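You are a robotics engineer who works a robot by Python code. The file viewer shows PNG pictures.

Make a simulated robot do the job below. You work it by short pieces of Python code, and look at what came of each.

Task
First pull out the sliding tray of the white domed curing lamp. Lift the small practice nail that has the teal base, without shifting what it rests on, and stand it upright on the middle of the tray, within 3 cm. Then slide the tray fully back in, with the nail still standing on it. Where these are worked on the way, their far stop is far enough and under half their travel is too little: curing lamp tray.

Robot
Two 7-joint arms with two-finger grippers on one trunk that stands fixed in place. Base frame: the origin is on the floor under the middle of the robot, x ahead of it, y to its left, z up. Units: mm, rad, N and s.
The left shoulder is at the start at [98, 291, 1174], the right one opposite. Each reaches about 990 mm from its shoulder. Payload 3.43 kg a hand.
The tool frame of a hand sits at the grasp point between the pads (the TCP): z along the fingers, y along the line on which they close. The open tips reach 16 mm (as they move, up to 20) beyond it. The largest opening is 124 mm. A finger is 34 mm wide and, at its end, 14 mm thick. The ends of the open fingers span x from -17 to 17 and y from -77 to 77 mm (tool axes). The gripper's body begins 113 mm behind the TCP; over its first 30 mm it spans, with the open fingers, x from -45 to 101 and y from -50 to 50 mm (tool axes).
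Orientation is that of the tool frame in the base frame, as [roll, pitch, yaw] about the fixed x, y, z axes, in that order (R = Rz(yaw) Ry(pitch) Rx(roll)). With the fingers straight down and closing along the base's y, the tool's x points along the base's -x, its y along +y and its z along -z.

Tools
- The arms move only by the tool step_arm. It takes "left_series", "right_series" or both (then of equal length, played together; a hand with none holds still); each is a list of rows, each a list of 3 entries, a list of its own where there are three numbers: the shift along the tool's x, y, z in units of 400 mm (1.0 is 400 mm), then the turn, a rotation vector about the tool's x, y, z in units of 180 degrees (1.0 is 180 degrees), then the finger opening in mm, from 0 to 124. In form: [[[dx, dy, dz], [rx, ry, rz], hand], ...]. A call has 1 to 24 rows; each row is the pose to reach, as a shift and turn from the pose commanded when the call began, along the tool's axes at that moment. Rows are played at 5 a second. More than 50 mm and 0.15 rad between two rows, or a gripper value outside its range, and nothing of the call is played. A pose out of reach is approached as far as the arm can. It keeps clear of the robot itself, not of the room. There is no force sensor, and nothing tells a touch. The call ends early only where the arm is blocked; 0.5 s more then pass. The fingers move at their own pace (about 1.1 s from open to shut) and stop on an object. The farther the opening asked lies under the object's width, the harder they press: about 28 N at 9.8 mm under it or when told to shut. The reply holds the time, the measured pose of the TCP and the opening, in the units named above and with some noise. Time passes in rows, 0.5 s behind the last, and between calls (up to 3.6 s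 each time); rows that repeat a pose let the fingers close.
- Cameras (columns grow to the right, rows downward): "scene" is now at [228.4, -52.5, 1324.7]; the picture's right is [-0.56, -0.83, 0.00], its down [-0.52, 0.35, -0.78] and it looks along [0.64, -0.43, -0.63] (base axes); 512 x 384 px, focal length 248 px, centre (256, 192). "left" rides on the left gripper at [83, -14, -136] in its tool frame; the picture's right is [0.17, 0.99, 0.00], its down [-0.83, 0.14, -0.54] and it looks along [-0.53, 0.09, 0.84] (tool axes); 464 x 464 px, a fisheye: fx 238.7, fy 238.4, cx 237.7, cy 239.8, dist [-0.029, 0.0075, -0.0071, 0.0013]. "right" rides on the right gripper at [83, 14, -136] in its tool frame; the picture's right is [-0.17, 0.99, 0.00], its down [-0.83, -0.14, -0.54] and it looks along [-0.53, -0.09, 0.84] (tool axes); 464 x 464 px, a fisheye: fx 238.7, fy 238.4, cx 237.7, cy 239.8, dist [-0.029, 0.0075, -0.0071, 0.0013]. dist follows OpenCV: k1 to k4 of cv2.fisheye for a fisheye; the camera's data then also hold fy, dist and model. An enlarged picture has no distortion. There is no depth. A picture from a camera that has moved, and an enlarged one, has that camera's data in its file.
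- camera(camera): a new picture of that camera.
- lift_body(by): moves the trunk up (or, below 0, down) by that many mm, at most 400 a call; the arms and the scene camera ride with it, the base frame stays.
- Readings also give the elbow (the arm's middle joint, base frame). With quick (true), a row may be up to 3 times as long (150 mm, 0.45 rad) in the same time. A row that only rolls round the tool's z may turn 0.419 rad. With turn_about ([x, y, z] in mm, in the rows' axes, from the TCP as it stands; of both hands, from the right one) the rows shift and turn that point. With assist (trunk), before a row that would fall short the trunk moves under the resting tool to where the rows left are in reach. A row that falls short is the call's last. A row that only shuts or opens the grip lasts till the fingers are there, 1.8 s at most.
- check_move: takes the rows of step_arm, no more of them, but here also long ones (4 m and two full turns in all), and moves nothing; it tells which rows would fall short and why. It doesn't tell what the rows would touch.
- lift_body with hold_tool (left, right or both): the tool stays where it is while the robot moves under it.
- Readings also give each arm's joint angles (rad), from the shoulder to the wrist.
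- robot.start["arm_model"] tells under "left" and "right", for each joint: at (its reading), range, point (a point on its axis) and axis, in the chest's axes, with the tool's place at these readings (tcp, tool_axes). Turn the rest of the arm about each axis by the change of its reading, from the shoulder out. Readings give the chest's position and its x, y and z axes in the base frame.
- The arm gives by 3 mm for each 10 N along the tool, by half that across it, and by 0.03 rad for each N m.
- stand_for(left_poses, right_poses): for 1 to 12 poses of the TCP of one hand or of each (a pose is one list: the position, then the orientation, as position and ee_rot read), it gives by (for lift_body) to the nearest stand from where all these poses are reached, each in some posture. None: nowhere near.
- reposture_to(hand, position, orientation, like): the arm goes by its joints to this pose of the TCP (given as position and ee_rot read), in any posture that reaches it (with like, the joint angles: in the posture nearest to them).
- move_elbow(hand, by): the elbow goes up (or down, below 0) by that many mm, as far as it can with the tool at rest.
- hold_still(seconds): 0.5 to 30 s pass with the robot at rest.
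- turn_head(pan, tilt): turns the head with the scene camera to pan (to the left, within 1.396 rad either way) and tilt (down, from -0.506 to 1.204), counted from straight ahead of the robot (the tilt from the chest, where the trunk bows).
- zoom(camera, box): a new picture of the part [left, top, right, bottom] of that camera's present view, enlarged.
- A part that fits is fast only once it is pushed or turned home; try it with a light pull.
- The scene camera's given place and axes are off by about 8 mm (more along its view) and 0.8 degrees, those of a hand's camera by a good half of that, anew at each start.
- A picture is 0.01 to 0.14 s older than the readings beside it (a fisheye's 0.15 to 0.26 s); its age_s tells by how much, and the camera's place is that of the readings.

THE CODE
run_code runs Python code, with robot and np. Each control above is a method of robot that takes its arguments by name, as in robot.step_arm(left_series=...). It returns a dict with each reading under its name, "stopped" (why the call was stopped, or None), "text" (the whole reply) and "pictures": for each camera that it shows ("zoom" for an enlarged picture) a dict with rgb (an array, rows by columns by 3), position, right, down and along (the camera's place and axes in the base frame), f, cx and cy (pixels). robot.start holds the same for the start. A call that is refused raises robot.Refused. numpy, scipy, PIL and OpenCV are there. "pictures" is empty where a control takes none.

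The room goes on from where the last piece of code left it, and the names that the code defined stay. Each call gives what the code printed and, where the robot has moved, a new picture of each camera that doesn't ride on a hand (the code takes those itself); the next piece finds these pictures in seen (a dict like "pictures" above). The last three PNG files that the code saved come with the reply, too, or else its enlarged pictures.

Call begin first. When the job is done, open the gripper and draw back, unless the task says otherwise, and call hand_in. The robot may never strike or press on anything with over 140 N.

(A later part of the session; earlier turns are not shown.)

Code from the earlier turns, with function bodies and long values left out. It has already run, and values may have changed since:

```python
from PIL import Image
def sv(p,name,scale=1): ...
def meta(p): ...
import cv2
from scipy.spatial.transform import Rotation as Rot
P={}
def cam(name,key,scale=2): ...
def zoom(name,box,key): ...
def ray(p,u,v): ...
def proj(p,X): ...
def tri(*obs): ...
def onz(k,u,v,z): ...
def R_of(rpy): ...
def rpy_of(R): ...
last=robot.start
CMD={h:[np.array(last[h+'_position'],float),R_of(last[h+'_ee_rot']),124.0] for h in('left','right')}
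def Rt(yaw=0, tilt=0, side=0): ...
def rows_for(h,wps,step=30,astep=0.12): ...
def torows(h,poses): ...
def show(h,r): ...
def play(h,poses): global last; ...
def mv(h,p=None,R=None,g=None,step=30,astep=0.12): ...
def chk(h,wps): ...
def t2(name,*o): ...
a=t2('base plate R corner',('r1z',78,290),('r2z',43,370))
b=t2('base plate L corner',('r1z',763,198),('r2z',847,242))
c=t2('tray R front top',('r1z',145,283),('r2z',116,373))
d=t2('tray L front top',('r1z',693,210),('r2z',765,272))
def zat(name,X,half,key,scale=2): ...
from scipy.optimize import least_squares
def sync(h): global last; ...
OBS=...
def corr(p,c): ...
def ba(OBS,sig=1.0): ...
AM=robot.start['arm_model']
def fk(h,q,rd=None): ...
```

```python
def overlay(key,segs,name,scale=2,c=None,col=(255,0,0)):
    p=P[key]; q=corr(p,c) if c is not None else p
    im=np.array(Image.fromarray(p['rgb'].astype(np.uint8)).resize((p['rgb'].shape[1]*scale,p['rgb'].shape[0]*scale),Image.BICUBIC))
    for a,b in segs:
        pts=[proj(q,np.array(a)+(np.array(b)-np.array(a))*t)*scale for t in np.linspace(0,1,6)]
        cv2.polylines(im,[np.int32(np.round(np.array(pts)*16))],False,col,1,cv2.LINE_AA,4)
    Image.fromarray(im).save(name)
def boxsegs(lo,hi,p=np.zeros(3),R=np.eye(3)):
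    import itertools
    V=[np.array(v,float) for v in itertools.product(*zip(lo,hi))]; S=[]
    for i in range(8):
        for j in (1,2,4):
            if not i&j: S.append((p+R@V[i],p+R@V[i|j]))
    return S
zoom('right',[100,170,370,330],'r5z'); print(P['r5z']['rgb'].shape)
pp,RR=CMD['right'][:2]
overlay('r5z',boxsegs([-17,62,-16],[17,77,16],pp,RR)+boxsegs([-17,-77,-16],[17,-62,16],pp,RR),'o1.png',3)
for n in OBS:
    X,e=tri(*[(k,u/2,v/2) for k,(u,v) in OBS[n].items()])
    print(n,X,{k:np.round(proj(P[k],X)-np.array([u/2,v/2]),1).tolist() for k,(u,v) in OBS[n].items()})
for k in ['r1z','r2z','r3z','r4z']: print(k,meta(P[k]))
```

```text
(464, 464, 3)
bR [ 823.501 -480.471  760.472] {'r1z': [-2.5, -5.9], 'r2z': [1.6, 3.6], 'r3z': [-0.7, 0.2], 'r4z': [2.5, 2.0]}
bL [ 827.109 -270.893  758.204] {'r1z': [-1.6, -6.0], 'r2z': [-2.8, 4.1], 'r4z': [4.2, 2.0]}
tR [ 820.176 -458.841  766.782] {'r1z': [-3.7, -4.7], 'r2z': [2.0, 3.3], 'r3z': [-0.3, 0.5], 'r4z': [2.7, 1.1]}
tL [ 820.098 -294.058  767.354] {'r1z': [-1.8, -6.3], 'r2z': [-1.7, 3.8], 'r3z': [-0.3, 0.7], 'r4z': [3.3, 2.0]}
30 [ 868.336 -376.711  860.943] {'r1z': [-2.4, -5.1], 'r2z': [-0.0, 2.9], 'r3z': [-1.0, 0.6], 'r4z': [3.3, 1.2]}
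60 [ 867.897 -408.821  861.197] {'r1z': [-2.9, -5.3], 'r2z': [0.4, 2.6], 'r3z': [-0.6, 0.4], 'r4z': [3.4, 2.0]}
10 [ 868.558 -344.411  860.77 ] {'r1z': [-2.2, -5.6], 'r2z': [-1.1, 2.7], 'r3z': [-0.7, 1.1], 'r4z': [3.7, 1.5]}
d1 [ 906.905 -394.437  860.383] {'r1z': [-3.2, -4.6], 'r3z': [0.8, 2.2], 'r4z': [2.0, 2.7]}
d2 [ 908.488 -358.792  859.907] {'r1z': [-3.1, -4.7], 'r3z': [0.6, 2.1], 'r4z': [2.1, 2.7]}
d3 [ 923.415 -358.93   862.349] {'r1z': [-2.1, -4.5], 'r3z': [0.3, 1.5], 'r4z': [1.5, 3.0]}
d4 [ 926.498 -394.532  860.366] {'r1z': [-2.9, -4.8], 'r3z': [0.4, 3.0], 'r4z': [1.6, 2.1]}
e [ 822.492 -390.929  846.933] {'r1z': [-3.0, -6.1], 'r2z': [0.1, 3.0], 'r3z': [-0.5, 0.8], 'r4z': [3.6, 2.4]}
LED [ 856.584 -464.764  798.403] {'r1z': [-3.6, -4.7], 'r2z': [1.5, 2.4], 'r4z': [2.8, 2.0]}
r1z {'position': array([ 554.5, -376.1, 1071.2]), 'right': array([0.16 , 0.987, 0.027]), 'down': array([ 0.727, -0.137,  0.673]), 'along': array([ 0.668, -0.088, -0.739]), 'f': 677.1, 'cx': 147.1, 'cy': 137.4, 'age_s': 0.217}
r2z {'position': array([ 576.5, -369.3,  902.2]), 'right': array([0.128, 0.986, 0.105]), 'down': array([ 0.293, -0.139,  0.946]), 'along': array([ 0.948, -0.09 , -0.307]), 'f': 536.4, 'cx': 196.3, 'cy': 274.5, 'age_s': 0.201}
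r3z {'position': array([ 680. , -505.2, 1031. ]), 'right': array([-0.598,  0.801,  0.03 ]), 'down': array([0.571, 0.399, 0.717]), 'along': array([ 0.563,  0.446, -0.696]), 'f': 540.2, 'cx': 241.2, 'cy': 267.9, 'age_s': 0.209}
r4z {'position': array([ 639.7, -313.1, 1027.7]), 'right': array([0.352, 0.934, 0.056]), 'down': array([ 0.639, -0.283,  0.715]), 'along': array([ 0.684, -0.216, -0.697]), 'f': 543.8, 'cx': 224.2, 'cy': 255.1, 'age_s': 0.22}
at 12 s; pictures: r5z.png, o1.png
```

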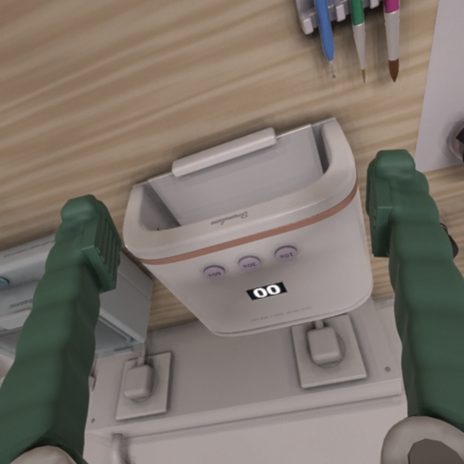

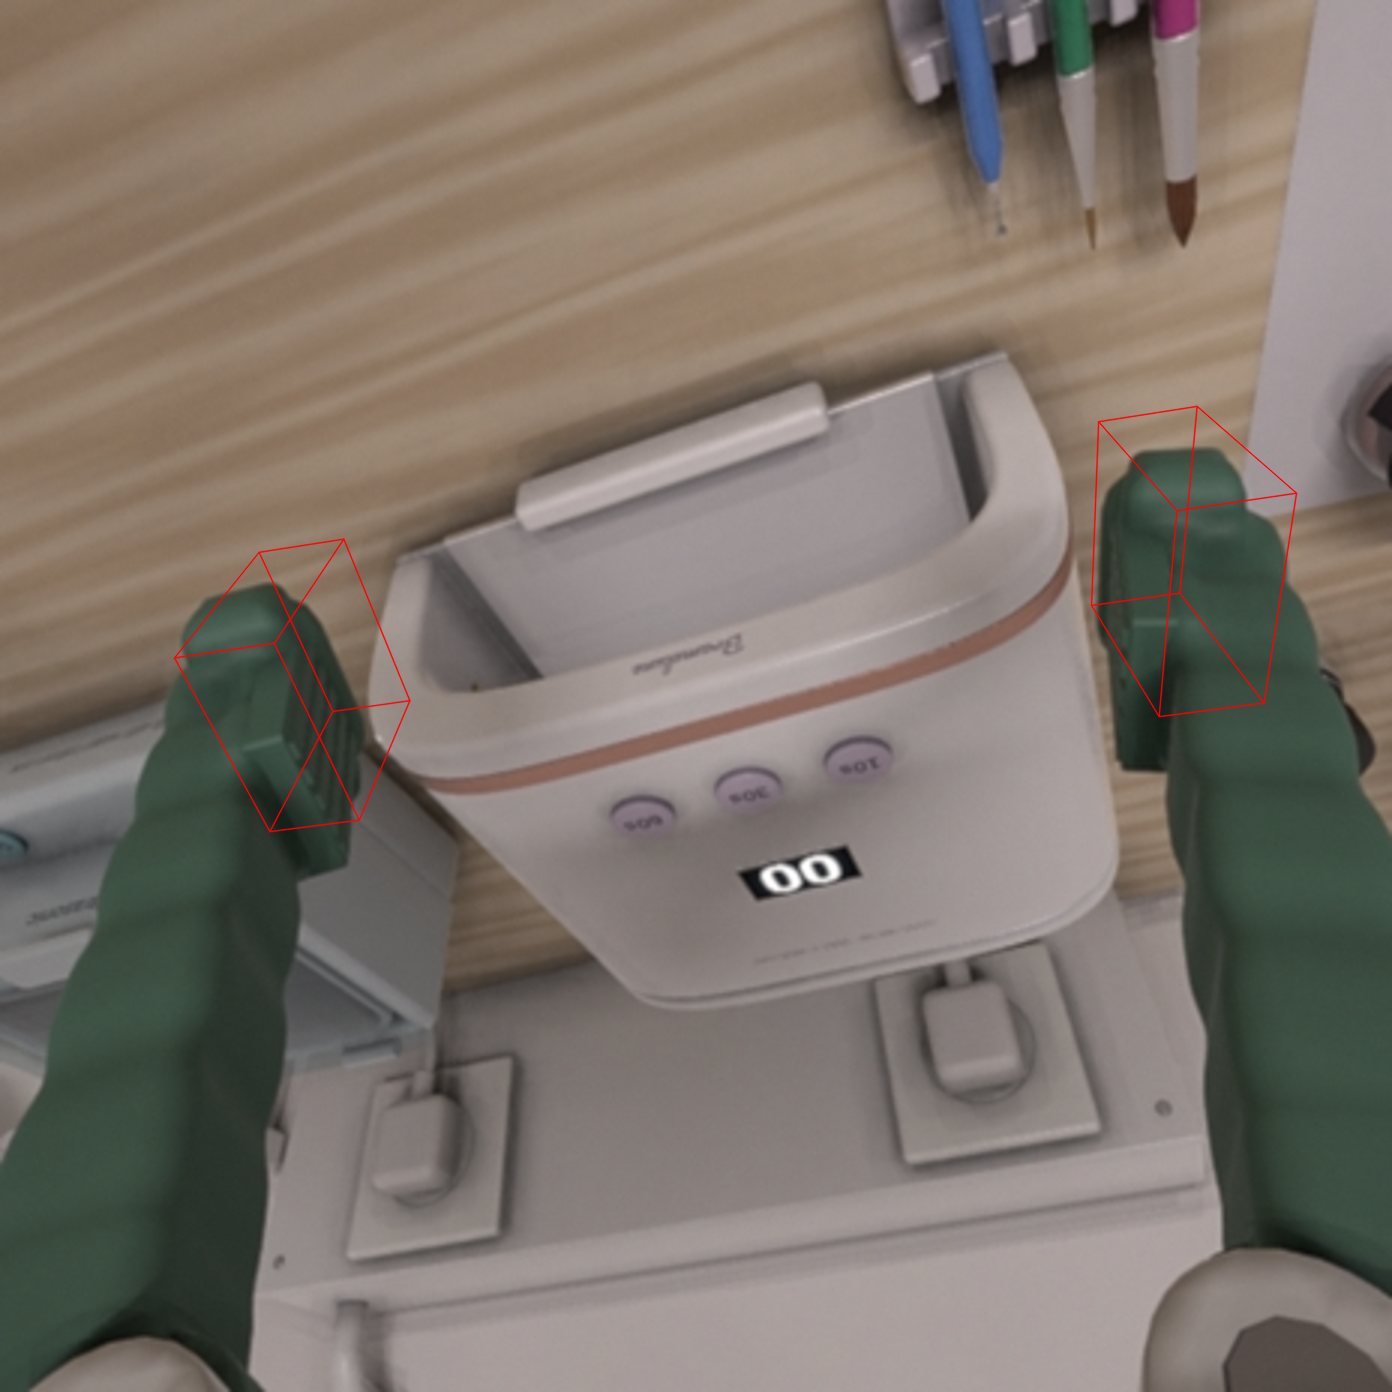

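```python
def ik(h,p,R,q0,w=0.0,rd=None):
    rg=np.array(AM[h]['range']); mid=rg.mean(1); hw=(rg[:,1]-rg[:,0])/2
    def f(q):
        pp,RR,_=fk(h,q,rd); return np.r_[(pp-p),200*Rot.from_matrix(RR@R.T).as_rotvec(),w*((q-mid)/hw)**3]
    s=least_squares(f,np.clip(q0,rg[:,0]+1e-3,rg[:,1]-1e-3),bounds=(rg[:,0],rg[:,1]),max_nfev=60)
    return s.x,np.linalg.norm(s.fun[:6]),np.min(np.minimum(s.x-rg[:,0],rg[:,1]-s.x))
rng=np.random.default_rng(0)
def sols(h,p,R,n=12):
    rg=np.array(AM[h]['range']); out=[]
    for i in range(n):
        q,e,m=ik(h,np.array(p,float),R,rng.uniform(rg[:,0],rg[:,1]),2.0)
        if e<1.5 and not any(np.abs(q-o[0]).max()<0.3 for o in out): out.append((q,e,m))
    for q,e,m in sorted(out,key=lambda o:-o[2]): print('  ',q,'margin %.2f'%m,'elbow',fk(h,q)[2][3].round())
for nm,p,R in [('bar',[815,-375,785],Rt(0,30)),('bar out',[680,-375,785],Rt(0,30)),('nail',[668,-117,835],Rt(0,35)),('nail30',[668,-117,835],Rt(30,35))]:
    print(nm); sols('right',p,R)
print(last['chest position'],last['trunk travel left (down, up)'])
```

```text
bar
   [ 1.861  0.67  -1.305  1.167 -1.017 -0.444  1.85 ] margin 0.45 elbow [ 406. -504. 1082.]
   [ 1.372  0.291 -0.009  1.154 -1.061 -1.244  0.974] margin 0.40 elbow [ 377. -400.  930.]
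   [ 1.388 -0.11   0.263  1.203  0.89  -1.35  -1.108] margin 0.29 elbow [ 391. -256.  923.]
   [-0.929  2.51   1.111  1.237 -0.745 -0.146  2.208] margin 0.06 elbow [ 426. -493. 1171.]
   [ 2.014 -0.381  1.603  1.165  1.022 -0.451 -2.237] margin 0.02 elbow [ 462. -176. 1113.]
bar out
   [ 1.877  0.958 -1.467  1.775 -1.047 -0.545  2.213] margin 0.42 elbow [ 335. -586. 1103.]
   [ 0.968  0.058  0.054  1.819  0.616 -1.685 -0.657] margin 0.32 elbow [ 265. -314.  825.]
   [-0.763  2.286  0.913  1.811 -0.717 -0.392  2.421] margin 0.28 elbow [ 367. -564. 1208.]
nail
   [ 1.132  0.155 -0.713  1.894  0.377 -1.743  0.353] margin 0.26 elbow [ 312. -328.  854.]
   [ 2.173  0.343 -1.756  1.807 -1.31  -0.65   3.002] margin 0.00 elbow [ 471. -389. 1166.]
nail30
   [ 2.012  0.598 -1.554  1.856 -1.021 -0.524  2.124] margin 0.45 elbow [ 429. -480. 1119.]
   [ 1.015 -0.113 -0.343  1.879  0.781 -1.749 -0.887] margin 0.26 elbow [ 278. -235.  835.]
   [-0.948  2.566  1.324  1.872 -0.861 -0.456  2.21 ] margin 0.00 elbow [ 437. -473. 1171.]
[81.2, 1.4, 1183.6] [-325.0, 266.0]
at 12 s; pictures: none, as the robot has not moved
```

```python
wp=[([680,-380,980],None,None),([520,-450,1030],Rt(0,15),None)]
chk('right',wp)
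play('right',rows_for('right',wp))
def repose(h,p,R,like):
    global last
    r=robot.reposture_to(hand=h,position=[float(v) for v in p],orientation=rpy_of(R).tolist(),like=[float(v) for v in like]); last=r
    CMD[h]=[np.array(p,float),R,CMD[h][2]]; show(h,r); return r
q,e,m=ik('right',np.array([520,-450,1030.]),Rt(0,15),np.array([2.1,1.0,-1.5,2.0,-1.1,-0.1,2.3]),1.0); print(q,e,m,fk('right',q)[2][3])
q0=np.array(last['right_joint angles'])
for t in np.linspace(0,1,7): 
    pp,RR,pts=fk('right',q0+(q-q0)*t); print(pp.round(),pts[3].round())
```

```text
every row is in reach
right pos [ 520.5 -450.4 1026.9] err [ 0.5 -0.4 -3.1] roterr [-0.002 -0.01   0.   ] open 123.8 q [ 0.19   2.094  0.628  2.135 -1.248  0.269  2.501] elbow [ 206.1 -613.9 1349.4] stopped None t 14.5
[ 2.967  1.186 -2.024  2.108 -1.466  0.194  2.463] 16.73990587782101 3.952393967665557e-14 [ 229.144 -637.547 1285.089]
[ 521. -451. 1028.] [ 207. -616. 1354.]
[ 482. -533. 1029.] [ 123. -648. 1320.]
[ 462. -546.  997.] [  89. -669. 1255.]
[ 472. -507.  966.] [ 108. -677. 1197.]
[ 497. -452.  960.] [ 161. -673. 1178.]
[ 517. -423.  978.] [ 213. -659. 1212.]
[ 528. -445. 1020.] [ 229. -638. 1285.]
at 14 s; pictures: scene
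```

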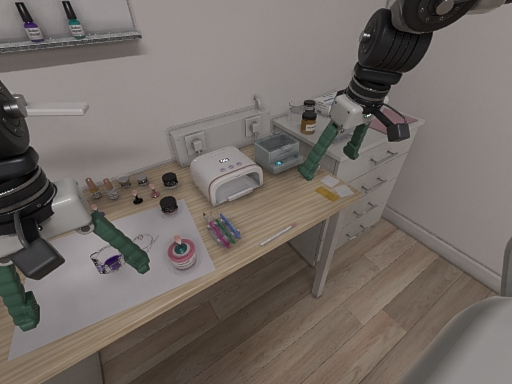

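```python
pt=np.array([580,-430,990.]);Rr=Rt(0,35)
q,e,m=ik('right',pt,Rr,np.array([2.1,1.0,-1.5,2.0,-1.1,-0.1,2.3]),1.0); print(q,e,m,fk('right',q)[2][3])
q0=np.array(last['right_joint angles'])
path=[fk('right',q0+(q-q0)*t) for t in np.linspace(0,1,7)]
for pp,RR,pts in path: print(pp.round(),pts[3].round())
if e<2 and min(x[0][2] for x in path)>900:
    r=repose('right',pt,Rr,q); print(r['text'])
```

```text
[ 2.487  1.279 -1.604  2.25  -1.372 -0.266  2.516] 0.014907042041026834 0.0938836371690912 [ 233.861 -651.047 1215.44 ]
[ 521. -451. 1028.] [ 207. -616. 1354.]
[ 496. -530. 1029.] [ 135. -645. 1325.]
[ 481. -559. 1003.] [  97. -665. 1270.]
[ 490. -543.  971.] [ 100. -676. 1214.]
[ 518. -500.  955.] [ 137. -676. 1178.]
[ 551. -454.  961.] [ 189. -667. 1177.]
[ 580. -430.  990.] [ 234. -651. 1215.]
right pos [ 580.5 -429.6  991.1] err [0.5 0.4 1.1] roterr [ 0.003 -0.001 -0.002] open 123.8 q [ 2.353  1.279 -1.457  2.243 -1.407 -0.279  2.505] elbow [ 233.3 -651.7 1204.2] stopped None t 21.9
time_s: 21.9
left_position: [511.0, 43.1, 1006.9]
left_ee_rot: [-3.14, 0.001, 3.142]
left_opening: 124.0
left_joint angles: [2.843, 0.113, -1.965, 1.813, -1.103, 0.574, -3.009]
left_elbow: [407.5, 305.0, 1406.7]
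right_position: [580.5, -429.6, 991.1]
right_ee_rot: [3.138, 0.612, 3.138]
right_opening: 123.8
right_joint angles: [2.353, 1.279, -1.457, 2.243, -1.407, -0.279, 2.505]
right_elbow: [233.3, -651.7, 1204.2]
trunk travel left (down, up): [-325.0, 266.0]
chest position: [80.1, 0.8, 1186.7]
chest axes: [[0.8251, 0.0, -0.565], [-0.0001, 1.0, 0.0], [0.565, 0.0001, 0.8251]]
head pan, tilt: [-0.595, 0.682]
at 22 s; pictures: scene
```

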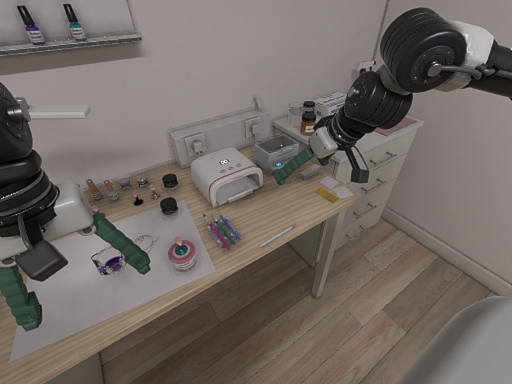

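```python
def safe_mv(h,p=None,R=None,g=None,step=30,astep=0.12,settle=0.6):
    poses=rows_for(h,[(p,R,g)],1e9,1e9)
    r=robot.check_move(**{h+'_series':torows(h,poses)})
    if 'every row is in reach' not in r['text']:
        print('NOT MOVED:',r['text']); return None
    r=mv(h,p,R,g,step,astep)
    if settle:
        global last
        last=robot.hold_still(seconds=settle)
    return r
views=[([660,-400,940],Rt(0,20)),([750,-380,870],Rt(0,15)),([750,-420,880],Rt(40,20)),([740,-380,830],Rt(0,35)),([740,-330,880],Rt(-20,25)),([720,-330,900],Rt(60,15))]
CK=[]
for i,(p,R) in enumerate(views):
    if safe_mv('right',p,R,settle=1.0) is None: continue
    for nm,X,hf in [('L',[850,-375,805],85),('B',[690,-230,770],60)]:
        k=f'c{i}{nm}'; zat('right',X,hf,k); CK.append(k)
def sheet(keys,name,n=3):
    ims=[P[k]['rgb'].astype(np.uint8) for k in keys]
    while len(ims)%n: ims.append(ims[0]*0)
    Image.fromarray(np.vstack([np.hstack(ims[i:i+n]) for i in range(0,len(ims),n)])).save(name)
sheet([k for k in CK if k[-1]=='L'],'shL.png'); sheet([k for k in CK if k[-1]=='B'],'shB.png'); print(CK)
```

```text
right pos [ 660.5 -398.1  940.3] err [0.5 1.9 0.3] roterr [-0.002  0.004 -0.001] open 123.8 q [ 2.466  0.927 -1.803  1.761 -1.311 -0.08   2.4  ] elbow [ 343.1 -581.7 1247.3] stopped None t 23.2
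right pos [ 748.  -380.8  870.3] err [-2.  -0.8  0.3] roterr [0.003 0.003 0.003] open 123.8 q [ 2.311  0.648 -1.878  1.25  -1.187  0.033  2.192] elbow [ 419.5 -498.8 1223.9] stopped None t 25.6
right pos [ 750.2 -420.2  880.4] err [ 0.2 -0.2  0.4] roterr [-0.001  0.003  0.004] open 123.8 q [ 2.344  0.763 -1.972  1.175 -1.021  0.314  1.374] elbow [ 391.6 -536.3 1228. ] stopped None t 28.3
right pos [ 740.4 -379.1  830.4] err [0.4 0.9 0.4] roterr [ 0.     0.005 -0.003] open 123.8 q [ 2.173  0.88  -1.848  1.653 -0.834 -0.426  2.239] elbow [ 363.8 -568.7 1178.3] stopped None t 31.0
right pos [ 740.3 -330.3  880.5] err [ 0.3 -0.3  0.5] roterr [ 0.001  0.003 -0.004] open 123.8 q [ 2.271  0.611 -1.77   1.487 -1.292 -0.309  2.782] elbow [ 426.7 -484.4 1211.5] stopped None t 33.3
right pos [ 719.4 -331.1  899.6] err [-0.6 -1.1 -0.4] roterr [ 0.003 -0.003 -0.002] open 123.8 q [ 2.382  0.658 -1.906  1.265 -1.18   0.332  1.189] elbow [ 412.1 -504.1 1243.7] stopped None t 37.2
['c0L', 'c0B', 'c1L', 'c1B', 'c2L', 'c2B', 'c3L', 'c3B', 'c4L', 'c4B', 'c5L', 'c5B']
at 38 s; pictures: scene, c5B.png, shL.png, shB.png
```

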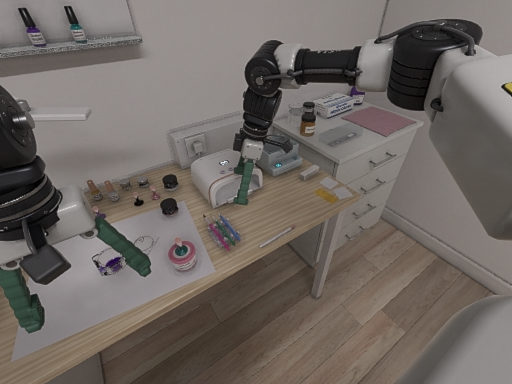

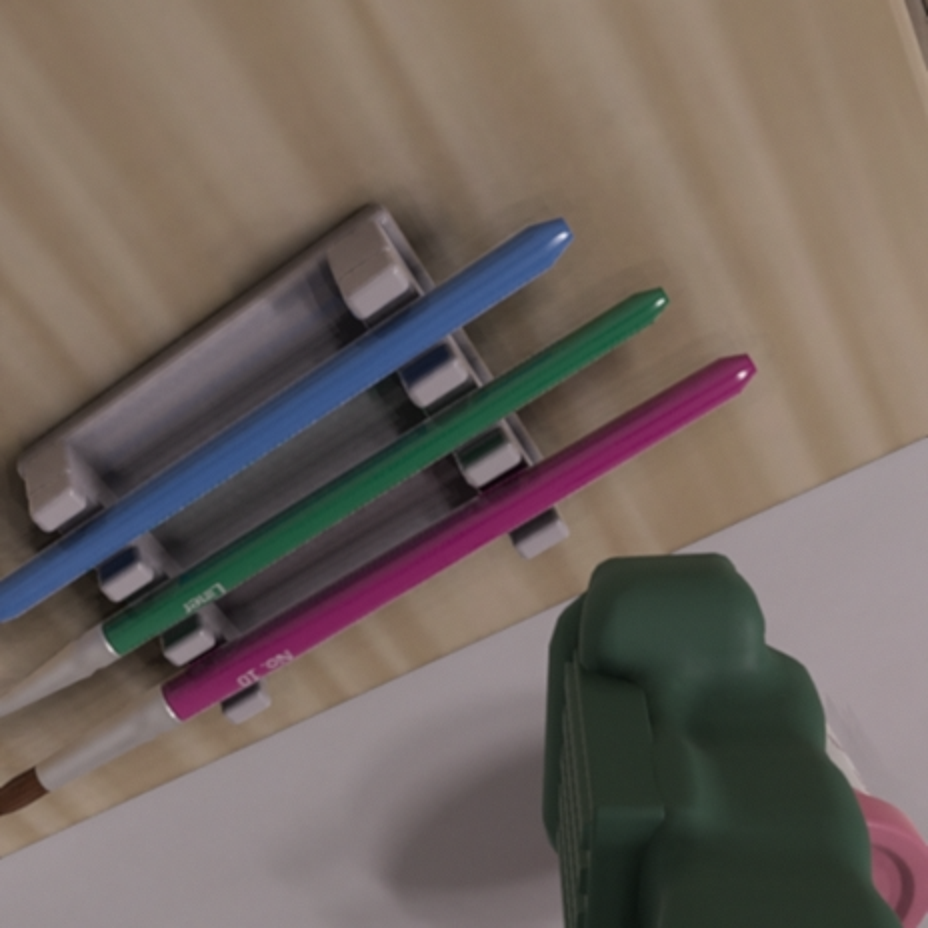

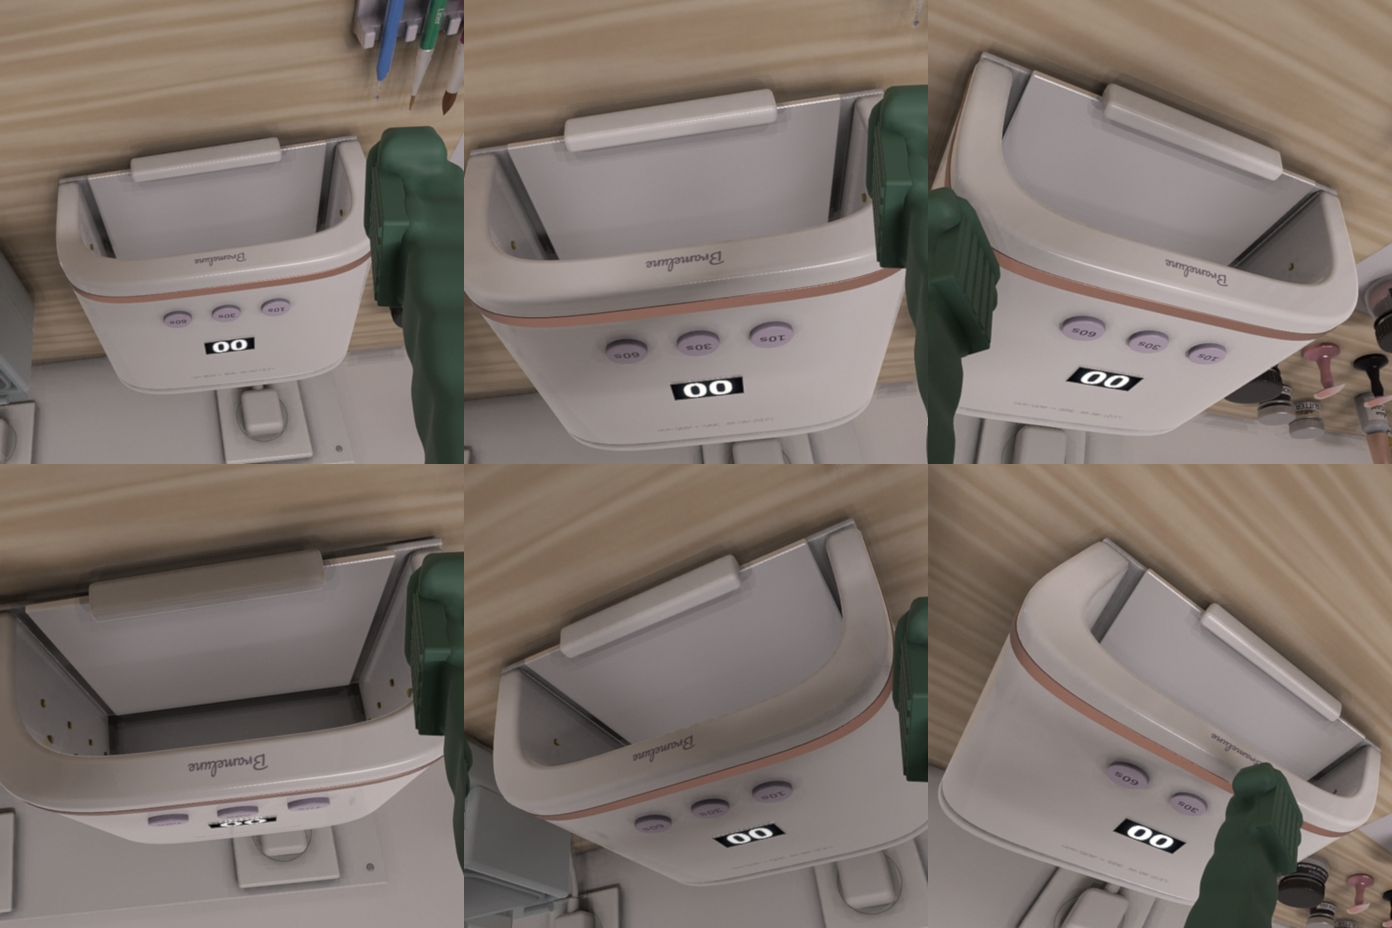

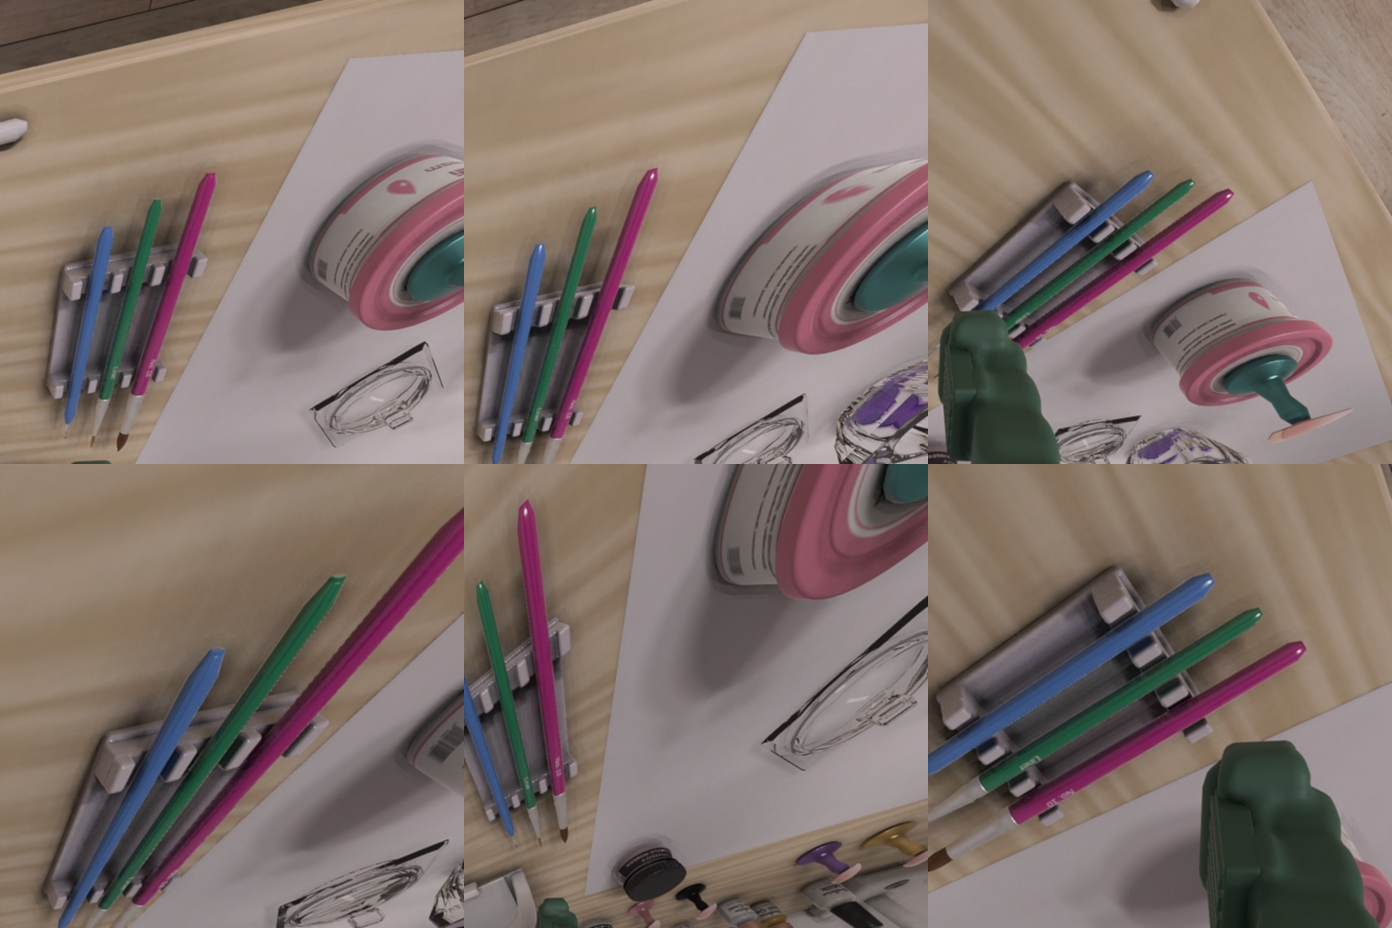

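```python
off={0:(0,0),1:(464,0),2:(928,0),3:(0,464),4:(464,464),5:(928,464)}
def add(n,suf,d):
    for i,(u,v) in d.items(): OBS.setdefault(n,{})[f'c{i}{suf}']=(2*(u-off[i][0]),2*(v-off[i][1]))
add('bR','L',{0:(59,179),1:(471,150),2:(983,52),4:(502,668),5:(1105,539)})
add('bL','L',{0:(357,137),2:(1336,191),3:(441,539),4:(853,520),5:(1380,746)})
add('tR','L',{0:(88,178),1:(508,149),2:(1034,75),3:(25,609),5:(1147,572)})
add('tL','L',{0:(326,144),1:(840,99),3:(396,555),4:(807,543)})
add('30','L',{0:(226,315),1:(698,345),2:(1148,343),4:(710,810),5:(1189,806)})
add('60','L',{0:(178,321),1:(626,353),2:(1083,330),4:(653,825),5:(1127,778)})
add('10','L',{0:(276,309),1:(770,337),2:(1207,355),4:(772,794)})
add('d1','L',{0:(204,341),1:(670,383),2:(1079,367),4:(714,835),5:(1130,818)})
add('d2','L',{0:(254,337),1:(743,377),2:(1143,378),4:(776,820),5:(1187,844)})
add('d3','L',{0:(254,351),1:(745,394),2:(1129,391),4:(785,834),5:(1169,854)})
add('d4','L',{0:(206,355),1:(675,400),2:(1067,380),4:(725,849),5:(1114,830)})
add('LED','L',{0:(92,247),1:(513,245),3:(43,703),4:(556,742)})
add('paper','B',{0:(349,58),1:(806,32),2:(1311,181)})
OBS['paper']['r0z']=(2*99,2*122); OBS['paper']['r1n']=(2*51,2*118)
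add('pinkend','B',{0:(210,173),1:(655,169),2:(1232,191),4:(527,501),5:(1304,645)})
add('greenend','B',{0:(157,200),1:(593,207),2:(1192,182),3:(339,576),4:(481,581),5:(1260,612)})
add('blueend','B',{0:(107,227),1:(540,244),2:(1151,174),3:(217,649),5:(1211,577)})
cR=ba(OBS)
def resid(c):
    for k in list(P):
        if k.startswith(('r','c')) and not k.endswith('_f'): P[k+'*']=corr(P[k],c) if not k.endswith('*') else None
    per={}
    for n in OBS:
        X,e=tri(*[(k+'*',u/2,v/2) for k,(u,v) in OBS[n].items()])
        for k,(u,v) in OBS[n].items(): per.setdefault(k,[]).append(proj(P[k+'*'],X)-np.array([u/2,v/2]))
    for k in per: print(k,np.mean(per[k],0),np.std(per[k],0),len(per[k]))
resid(cR)
```

```text
corr [ 0.011  0.     0.002  0.86  -2.584  5.694] sd [0.001 0.001 0.001 0.304 0.544 0.335] rms 1.8472933328922572
bR [ 822.515 -478.905  752.884] [0.462 0.289 0.685] raw [ 822.917 -480.335  760.525]
bL [ 822.589 -271.87   754.596] [0.571 0.325 0.659] raw [ 824.585 -272.088  759.408]
tR [ 819.007 -456.798  759.616] [0.464 0.261 0.637] raw [ 820.309 -458.561  766.038]
tL [ 817.478 -293.899  762.293] [0.545 0.28  0.642] raw [ 819.495 -294.345  767.232]
30 [ 865.936 -375.774  853.542] [0.501 0.285 0.541] raw [ 866.985 -376.867  860.981]
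60 [ 866.043 -407.465  853.456] [0.494 0.285 0.541] raw [ 866.773 -408.825  861.11 ]
10 [ 866.109 -344.315  853.617] [0.525 0.296 0.54 ] raw [ 867.337 -345.025  860.796]
d1 [ 906.768 -392.984  850.329] [0.68  0.319 0.602] raw [ 907.324 -394.221  858.668]
d2 [ 908.049 -357.556  850.419] [0.695 0.327 0.604] raw [ 908.897 -358.536  858.612]
d3 [ 923.676 -358.284  852.531] [0.75  0.339 0.606] raw [ 924.567 -359.29   860.904]
d4 [ 923.87  -393.485  851.778] [0.742 0.331 0.607] raw [ 924.574 -394.7    860.318]
e [ 821.363 -389.675  840.089] [0.546 0.313 0.619] raw [ 822.492 -390.929  846.933]
LED [ 852.664 -461.506  793.031] [0.86  0.462 0.7  ] raw [ 855.073 -464.37   799.151]
paper [ 598.693 -167.004  751.965] [0.299 0.492 0.788] raw [ 599.662 -169.741  758.835]
pinkend [ 624.78  -225.046  771.871] [0.249 0.387 0.708] raw [ 624.614 -225.853  777.388]
greenend [ 632.224 -247.563  771.928] [0.241 0.369 0.659] raw [ 631.41  -247.928  776.301]
blueend [ 640.045 -269.743  771.807] [0.243 0.445 0.735] raw [ 639.83  -269.     774.731]
r1z [-2.657 -4.033] [0.388 0.638] 13
r2z [-0.981  0.34 ] [0.894 0.767] 9
r3z [1.123 1.247] [0.745 0.843] 11
r4z [1.183 0.834] [0.821 0.734] 13
c0L [0.156 1.322] [0.636 0.785] 12
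c1L [0.114 1.264] [0.679 0.799] 11
c2L [0.714 0.937] [0.646 1.283] 10
c4L [ 1.843 -0.848] [0.593 1.192] 11
c5L [-1.068 -1.178] [2.128 2.1  ] 9
c3L [-1.491  0.373] [0.511 0.597] 4
c0B [-0.246  0.855] [0.714 0.878] 4
c1B [-2.369  2.07 ] [1.576 2.789] 4
c2B [ 1.482 -0.137] [1.26  0.735] 4
r0z [3.838 0.732] [0. 0.] 1
r1n [-1.779 -5.873] [0. 0.] 1
c4B [0.81  0.266] [0.171 0.75 ] 2
c5B [-1.367  1.716] [0.19  0.481] 3
c3B [ 0.204 -3.626] [0.031 0.338] 2
at 38 s; pictures: none, as the robot has not moved
```

```python
for k in [k for k in P if k.endswith('*')]: del P[k]
for n in OBS:
    for k in ('r1z','r1n'): OBS[n].pop(k,None)
def corr(p,c):
    q=dict(p); A=np.array([p['right'],p['down'],p['along']]).T
    U,_,Vt=np.linalg.svd(A); A=U@Vt
    A2=A@Rot.from_rotvec(c[:3]).as_matrix(); q['right'],q['down'],q['along']=A2.T
    q['position']=np.array(p['position'])+A@c[3:6]
    if len(c)>6:
        q['f']=p['f']*(1+c[6])
        if 'fy' in p: q['fy']=p['fy']*(1+c[6])
    return q
def ba2(OBS,fs=1e-5,sig=0.8,verbose=True):
    names=[n for n in OBS if len(OBS[n])>1]; X0=[tri(*[(k,u/2,v/2) for k,(u,v) in OBS[n].items()])[0] for n in names]
    keys=sorted({k for n in names for k in OBS[n]})
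    def res(x,lab=None):
        c=x[:7]; r=[]; Q={k:corr(P[k],c) for k in keys}
        for i,n in enumerate(names):
            for k,(u,v) in OBS[n].items():
                r+=list((proj(Q[k],x[7+3*i:10+3*i])-np.array([u/2,v/2]))/sig)
                if lab is not None: lab.append((n,k))
        return np.r_[r,c[:3]/0.008,c[3:6]/5,c[6]/fs]
    s=least_squares(res,np.r_[np.zeros(7),np.ravel(X0)],x_scale=np.r_[[.001]*3,[1]*3,.001,[1]*(3*len(names))],loss='soft_l1')
    lab=[];r=res(s.x,lab)[:-7].reshape(-1,2)*sig
    cov=np.linalg.inv(s.jac.T@s.jac)
    print('corr',np.round(s.x[:7],4).tolist(),'sd',np.sqrt(np.diag(cov))[:7],'rms',np.sqrt(np.mean(r**2)))
    if verbose:
        for i,n in enumerate(names): print(n,s.x[7+3*i:10+3*i])
        for k in keys: rr=r[[l[1]==k for l in lab]]; print(k,rr.mean(0),rr.std(0))
    return s.x[:7]
cA=ba2(OBS); cB=ba2(OBS,0.02)
```

```text
corr [0.0014, 0.002, 0.0005, 0.8688, -4.6716, 3.766, -0.0] sd [0.002 0.001 0.002 0.374 0.688 0.425 0.   ] rms 1.1773685397260294
bR [ 822.306 -478.864  754.004]
bL [ 822.76  -271.035  754.438]
tR [ 819.086 -456.681  760.275]
tL [ 817.243 -293.346  762.506]
30 [ 866.194 -375.399  854.379]
60 [ 866.093 -407.354  854.425]
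10 [ 865.931 -343.79   854.499]
d1 [ 907.083 -392.991  851.608]
d2 [ 908.126 -357.181  851.707]
d3 [ 923.395 -357.791  854.19 ]
d4 [ 924.494 -392.987  852.842]
e [ 820.502 -389.847  840.471]
LED [ 853.068 -461.704  793.784]
paper [ 597.681 -167.525  752.27 ]
pinkend [ 623.908 -225.207  772.248]
greenend [ 630.952 -247.317  771.617]
blueend [ 638.924 -269.078  770.97 ]
c0B [-0.174 -0.78 ] [0.357 0.445]
c0L [-0.705 -0.367] [0.481 0.829]
c1B [-0.787  0.298] [1.065 0.305]
c1L [-0.608  0.586] [0.644 0.758]
c2B [ 1.797 -0.349] [0.553 0.697]
c2L [0.413 0.523] [0.452 0.85 ]
c3B [0.191 0.263] [0.174 0.067]
c3L [-1.628  0.646] [0.782 0.32 ]
c4B [ 0.003 -0.01 ] [0.527 0.132]
c4L [ 1.272 -1.589] [0.747 1.228]
c5B [-0.779  0.638] [0.278 0.457]
c5L [-0.565 -0.673] [1.85  1.754]
r0z [-0.014 -1.347] [0. 0.]
r2z [-1.481  0.19 ] [1.022 0.591]
r3z [0.665 0.7  ] [0.663 0.783]
r4z [ 0.64  -0.187] [0.658 0.585]
corr [0.0011, 0.0011, 0.0006, 0.9985, -4.479, 3.7533, -0.0022] sd [0.002 0.001 0.002 0.396 0.708 0.437 0.002] rms 1.170926074768361
bR [ 822.274 -479.145  754.245]
bL [ 822.903 -271.03   754.577]
tR [ 819.139 -456.961  760.492]
tL [ 817.316 -293.336  762.7  ]
30 [ 866.314 -375.51   854.786]
60 [ 866.224 -407.518  854.825]
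10 [ 866.038 -343.861  854.911]
d1 [ 907.209 -393.164  852.057]
d2 [ 908.293 -357.308  852.142]
d3 [ 923.579 -357.933  854.646]
d4 [ 924.671 -393.205  853.315]
e [ 820.541 -389.952  840.819]
LED [ 853.115 -462.015  794.097]
paper [ 597.79  -167.211  752.195]
pinkend [ 623.965 -225.143  772.472]
greenend [ 631.003 -247.273  771.838]
blueend [ 638.943 -269.053  771.241]
c0B [-0.205 -0.644] [0.332 0.383]
c0L [-0.69 -0.4 ] [0.493 0.827]
c1B [-0.731  0.214] [1.058 0.34 ]
c1L [-0.66   0.562] [0.652 0.763]
c2B [ 1.457 -0.304] [0.579 0.699]
c2L [0.392 0.434] [0.476 0.864]
c3B [0.218 0.173] [0.192 0.007]
c3L [-1.725  0.668] [0.865 0.324]
c4B [0.033 0.077] [0.513 0.211]
c4L [ 1.359 -1.512] [0.741 1.216]
c5B [-0.995  0.754] [0.329 0.464]
c5L [-0.361 -0.692] [1.838 1.732]
r0z [-0.179 -1.788] [0. 0.]
r2z [-1.496  0.286] [1.069 0.577]
r3z [0.622 0.601] [0.638 0.746]
r4z [ 0.731 -0.144] [0.698 0.563]
at 38 s; pictures: none, as the robot has not moved
```

```python
cR=cA[:6].copy()
def C(k,c=None):
    P[k+'*']=corr(P[k],cR if c is None else c); return k+'*'
def t2(name,*o,s=2):
    X,e=tri(*[(C(k),u/s,v/s) for k,u,v in o]); print(name,X,e); return X
def ovl(key,segs,scale=2,c='R',col=(255,0,0),crop=None):
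    p=P[key]; q=corr(p,cR) if isinstance(c,str) else (p if c is None else corr(p,c))
    im=np.array(Image.fromarray(p['rgb'].astype(np.uint8)).resize((int(p['rgb'].shape[1]*scale),int(p['rgb'].shape[0]*scale)),Image.BICUBIC))
    for a,b in segs:
        pts=[proj(q,np.array(a)+(np.array(b)-np.array(a))*t)*scale for t in np.linspace(0,1,6)]
        cv2.polylines(im,[np.int32(np.round(np.array(pts)*16))],False,col,1,cv2.LINE_AA,4)
    return im
S=boxsegs([810,-425,757],[819,-325,772.5])+boxsegs([818,-456.5,758.5],[985,-293.5,761])
ims=[ovl(k,S,1.5) for k in ['c1L','c2L','c3L','c4L']]
Image.fromarray(np.vstack([np.hstack(ims[:2]),np.hstack(ims[2:])])).save('o1.png')
for k,pts in [('c3L',[(113,715-464),(349,684-464),(25,609-464),(396,555-464)]),('r2z',[(134,278.5),(342,249),(58,186.5),(382.5,136)])]:
    print([onz(C(k),u,v,761).round(1) for u,v in pts])
```

```text
[array([ 982.5, -458. ,  761. ]), array([ 983.7, -291.4,  761. ]), array([ 817.4, -455.8,  761. ]), array([ 819.4, -291.6,  761. ])]
[array([ 984.1, -456.6,  761. ]), array([ 984.1, -290.2,  761. ]), array([ 818.7, -456.7,  761. ]), array([ 819.9, -291.8,  761. ])]
at 38 s; pictures: o1.png
```

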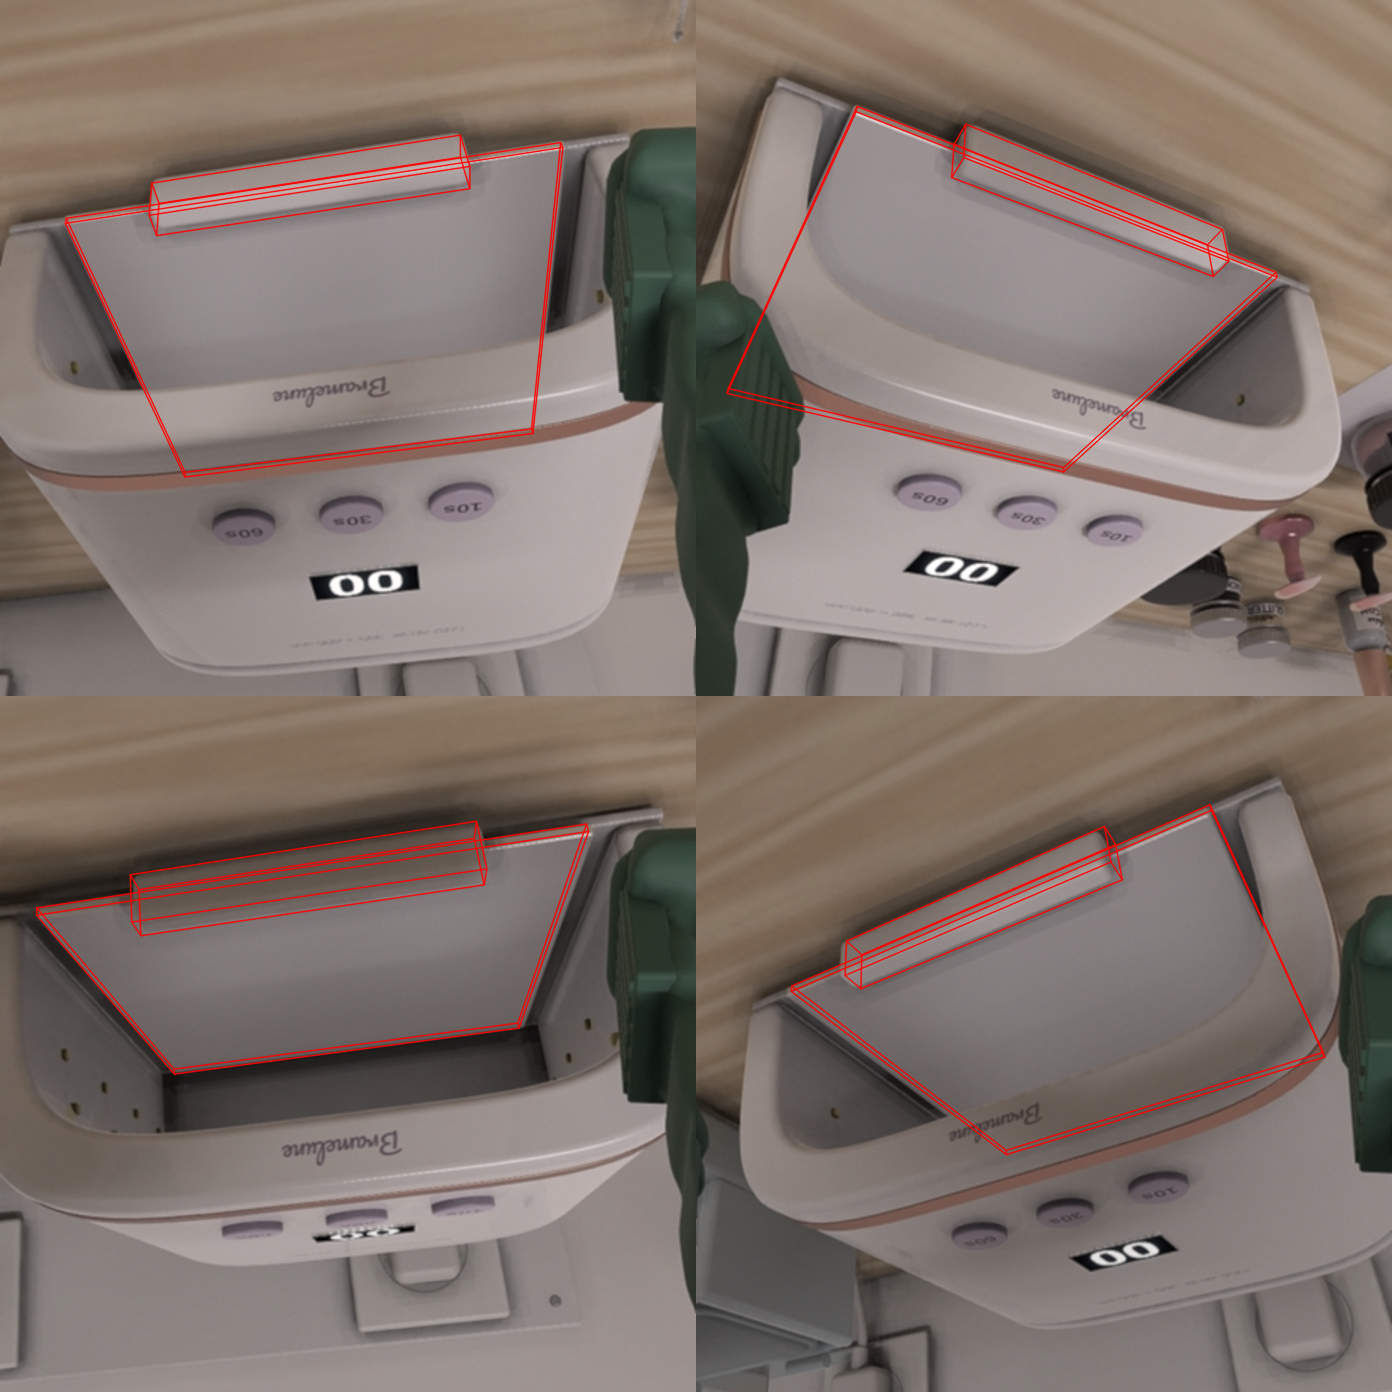

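```python
safe_mv('right',[740,-375,870],Rt(0,15),settle=0)
safe_mv('right',[785,-375,800],Rt(0,15),step=20,settle=1.0)
def fsegs(h,g=None,tip=17):
    pp=np.array(last[h+'_position']);RR=R_of(last[h+'_ee_rot']); g=last[h+'_opening'] if g is None else g
    return boxsegs([-17,g/2,-16],[17,g/2+14,tip],pp,RR)+boxsegs([-17,-g/2-14,-16],[17,-g/2,tip],pp,RR)
zoom('right',[110,130,360,330],'g1')
Image.fromarray(ovl('g1',S+fsegs('right'),2.5)).save('o1.png')
zat('scene',[800,-375,790],42,'sg1')
```

```text
right pos [ 741.  -374.4  870.3] err [1.  0.6 0.3] roterr [-0.001 -0.003 -0.002] open 123.8 q [ 2.269  0.674 -1.794  1.299 -1.229 -0.033  2.206] elbow [ 413.7 -507.1 1218. ] stopped None t 40.4
right pos [ 785.5 -375.2  799.3] err [ 0.5 -0.2 -0.7] roterr [-0.001  0.001  0.   ] open 123.8 q [ 2.138  0.525 -1.826  0.97  -1.105  0.014  2.049] elbow [ 439.9 -457.2 1174.1] stopped None t 41.8
at 43 s; pictures: scene, g1.png, o1.png, sg1.png
```

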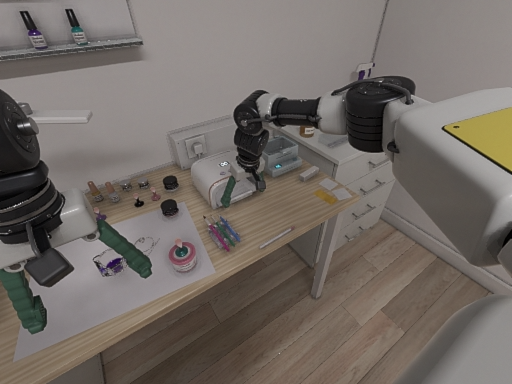

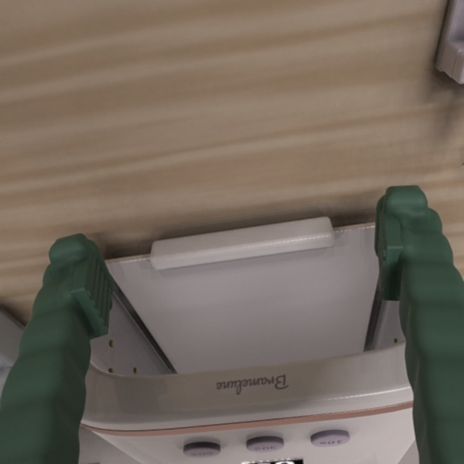

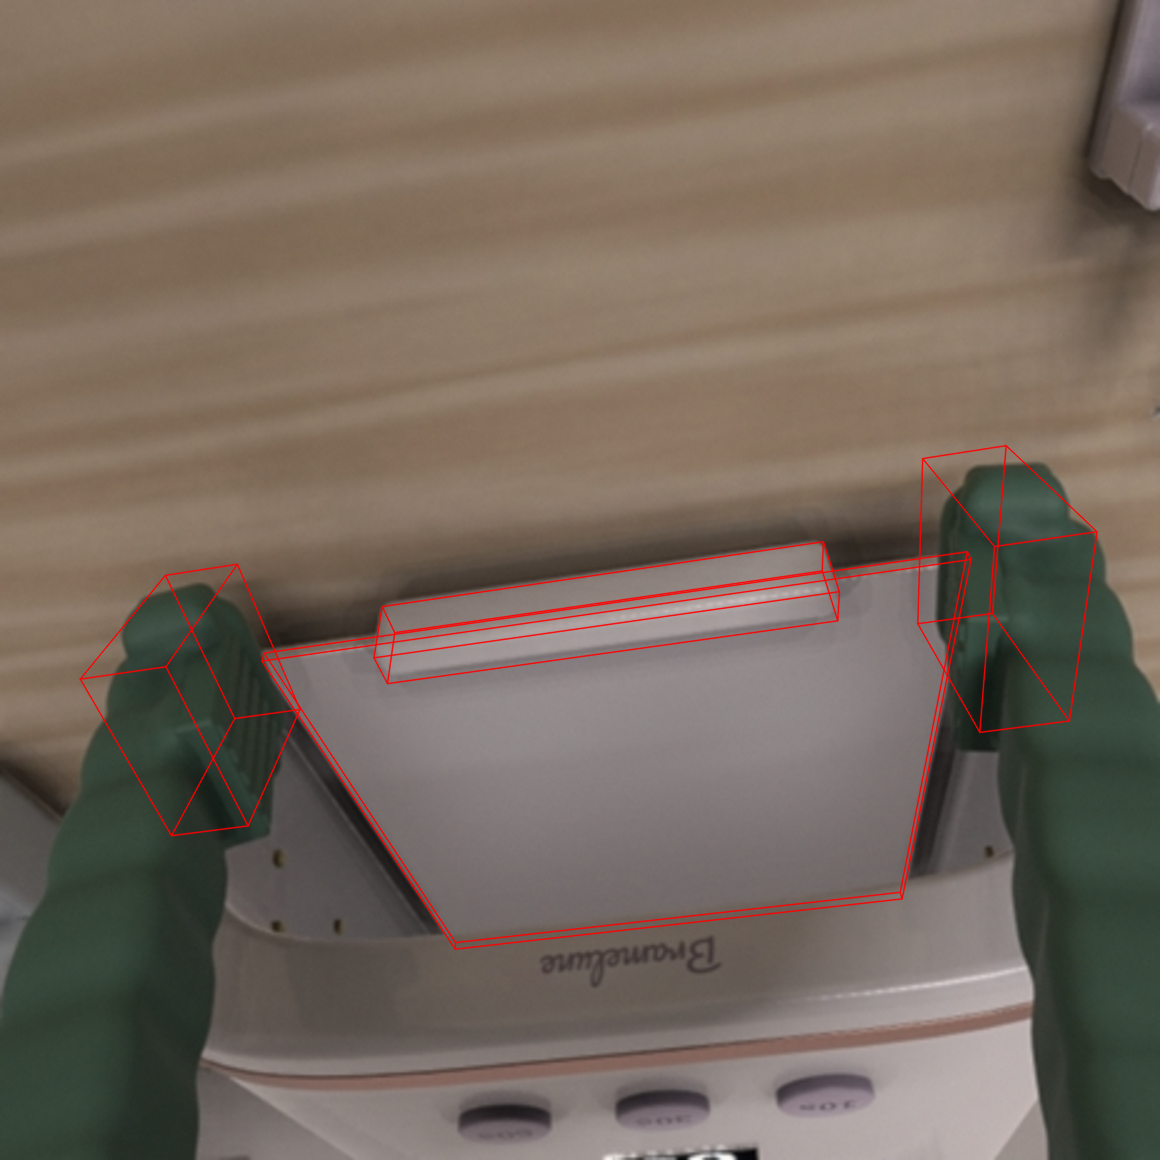

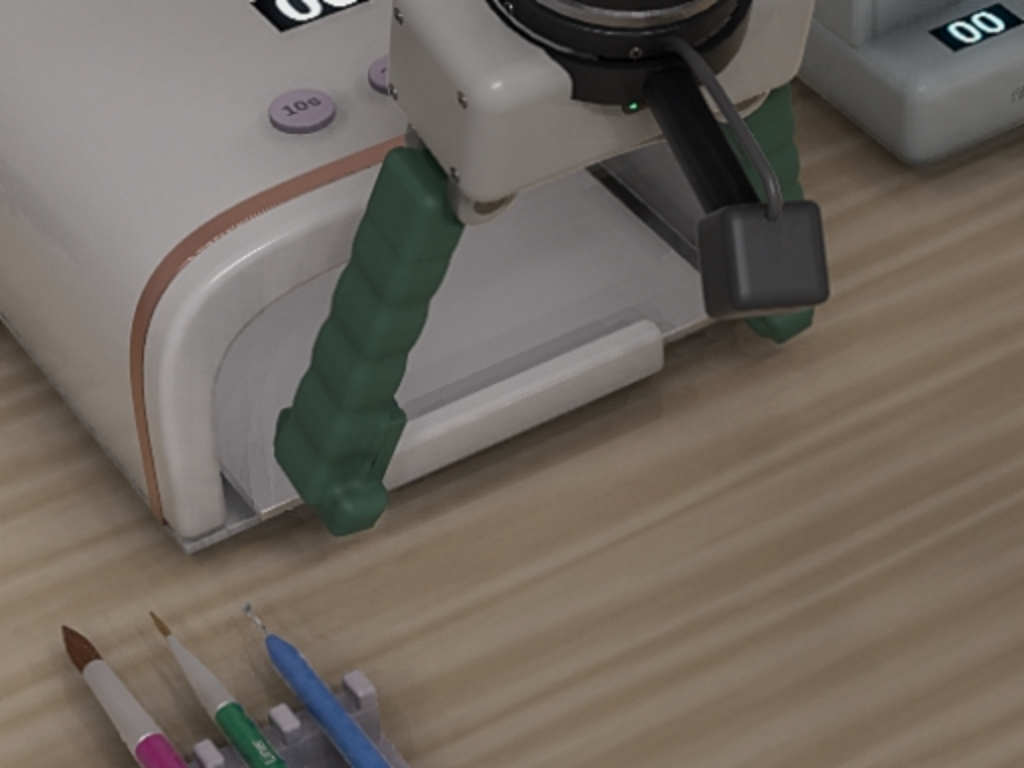

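```python
safe_mv('right',[802,-375,780.5],Rt(0,15),g=114,step=8,settle=1.0)
zoom('right',[130,150,340,310],'g2')
Image.fromarray(ovl('g2',S,2.5)).save('o1.png')
zat('scene',[800,-375,780],42,'sg2')
```

```text
right pos [ 801.7 -375.1  780.3] err [-0.3 -0.1 -0.2] roterr [0.002 0.003 0.001] open 114.5 q [ 2.1    0.45  -1.845  0.806 -1.072  0.066  1.981] elbow [ 454.9 -431.2 1158.2] stopped None t 43.8
at 45 s; pictures: scene, g2.png, o1.png, sg2.png
```

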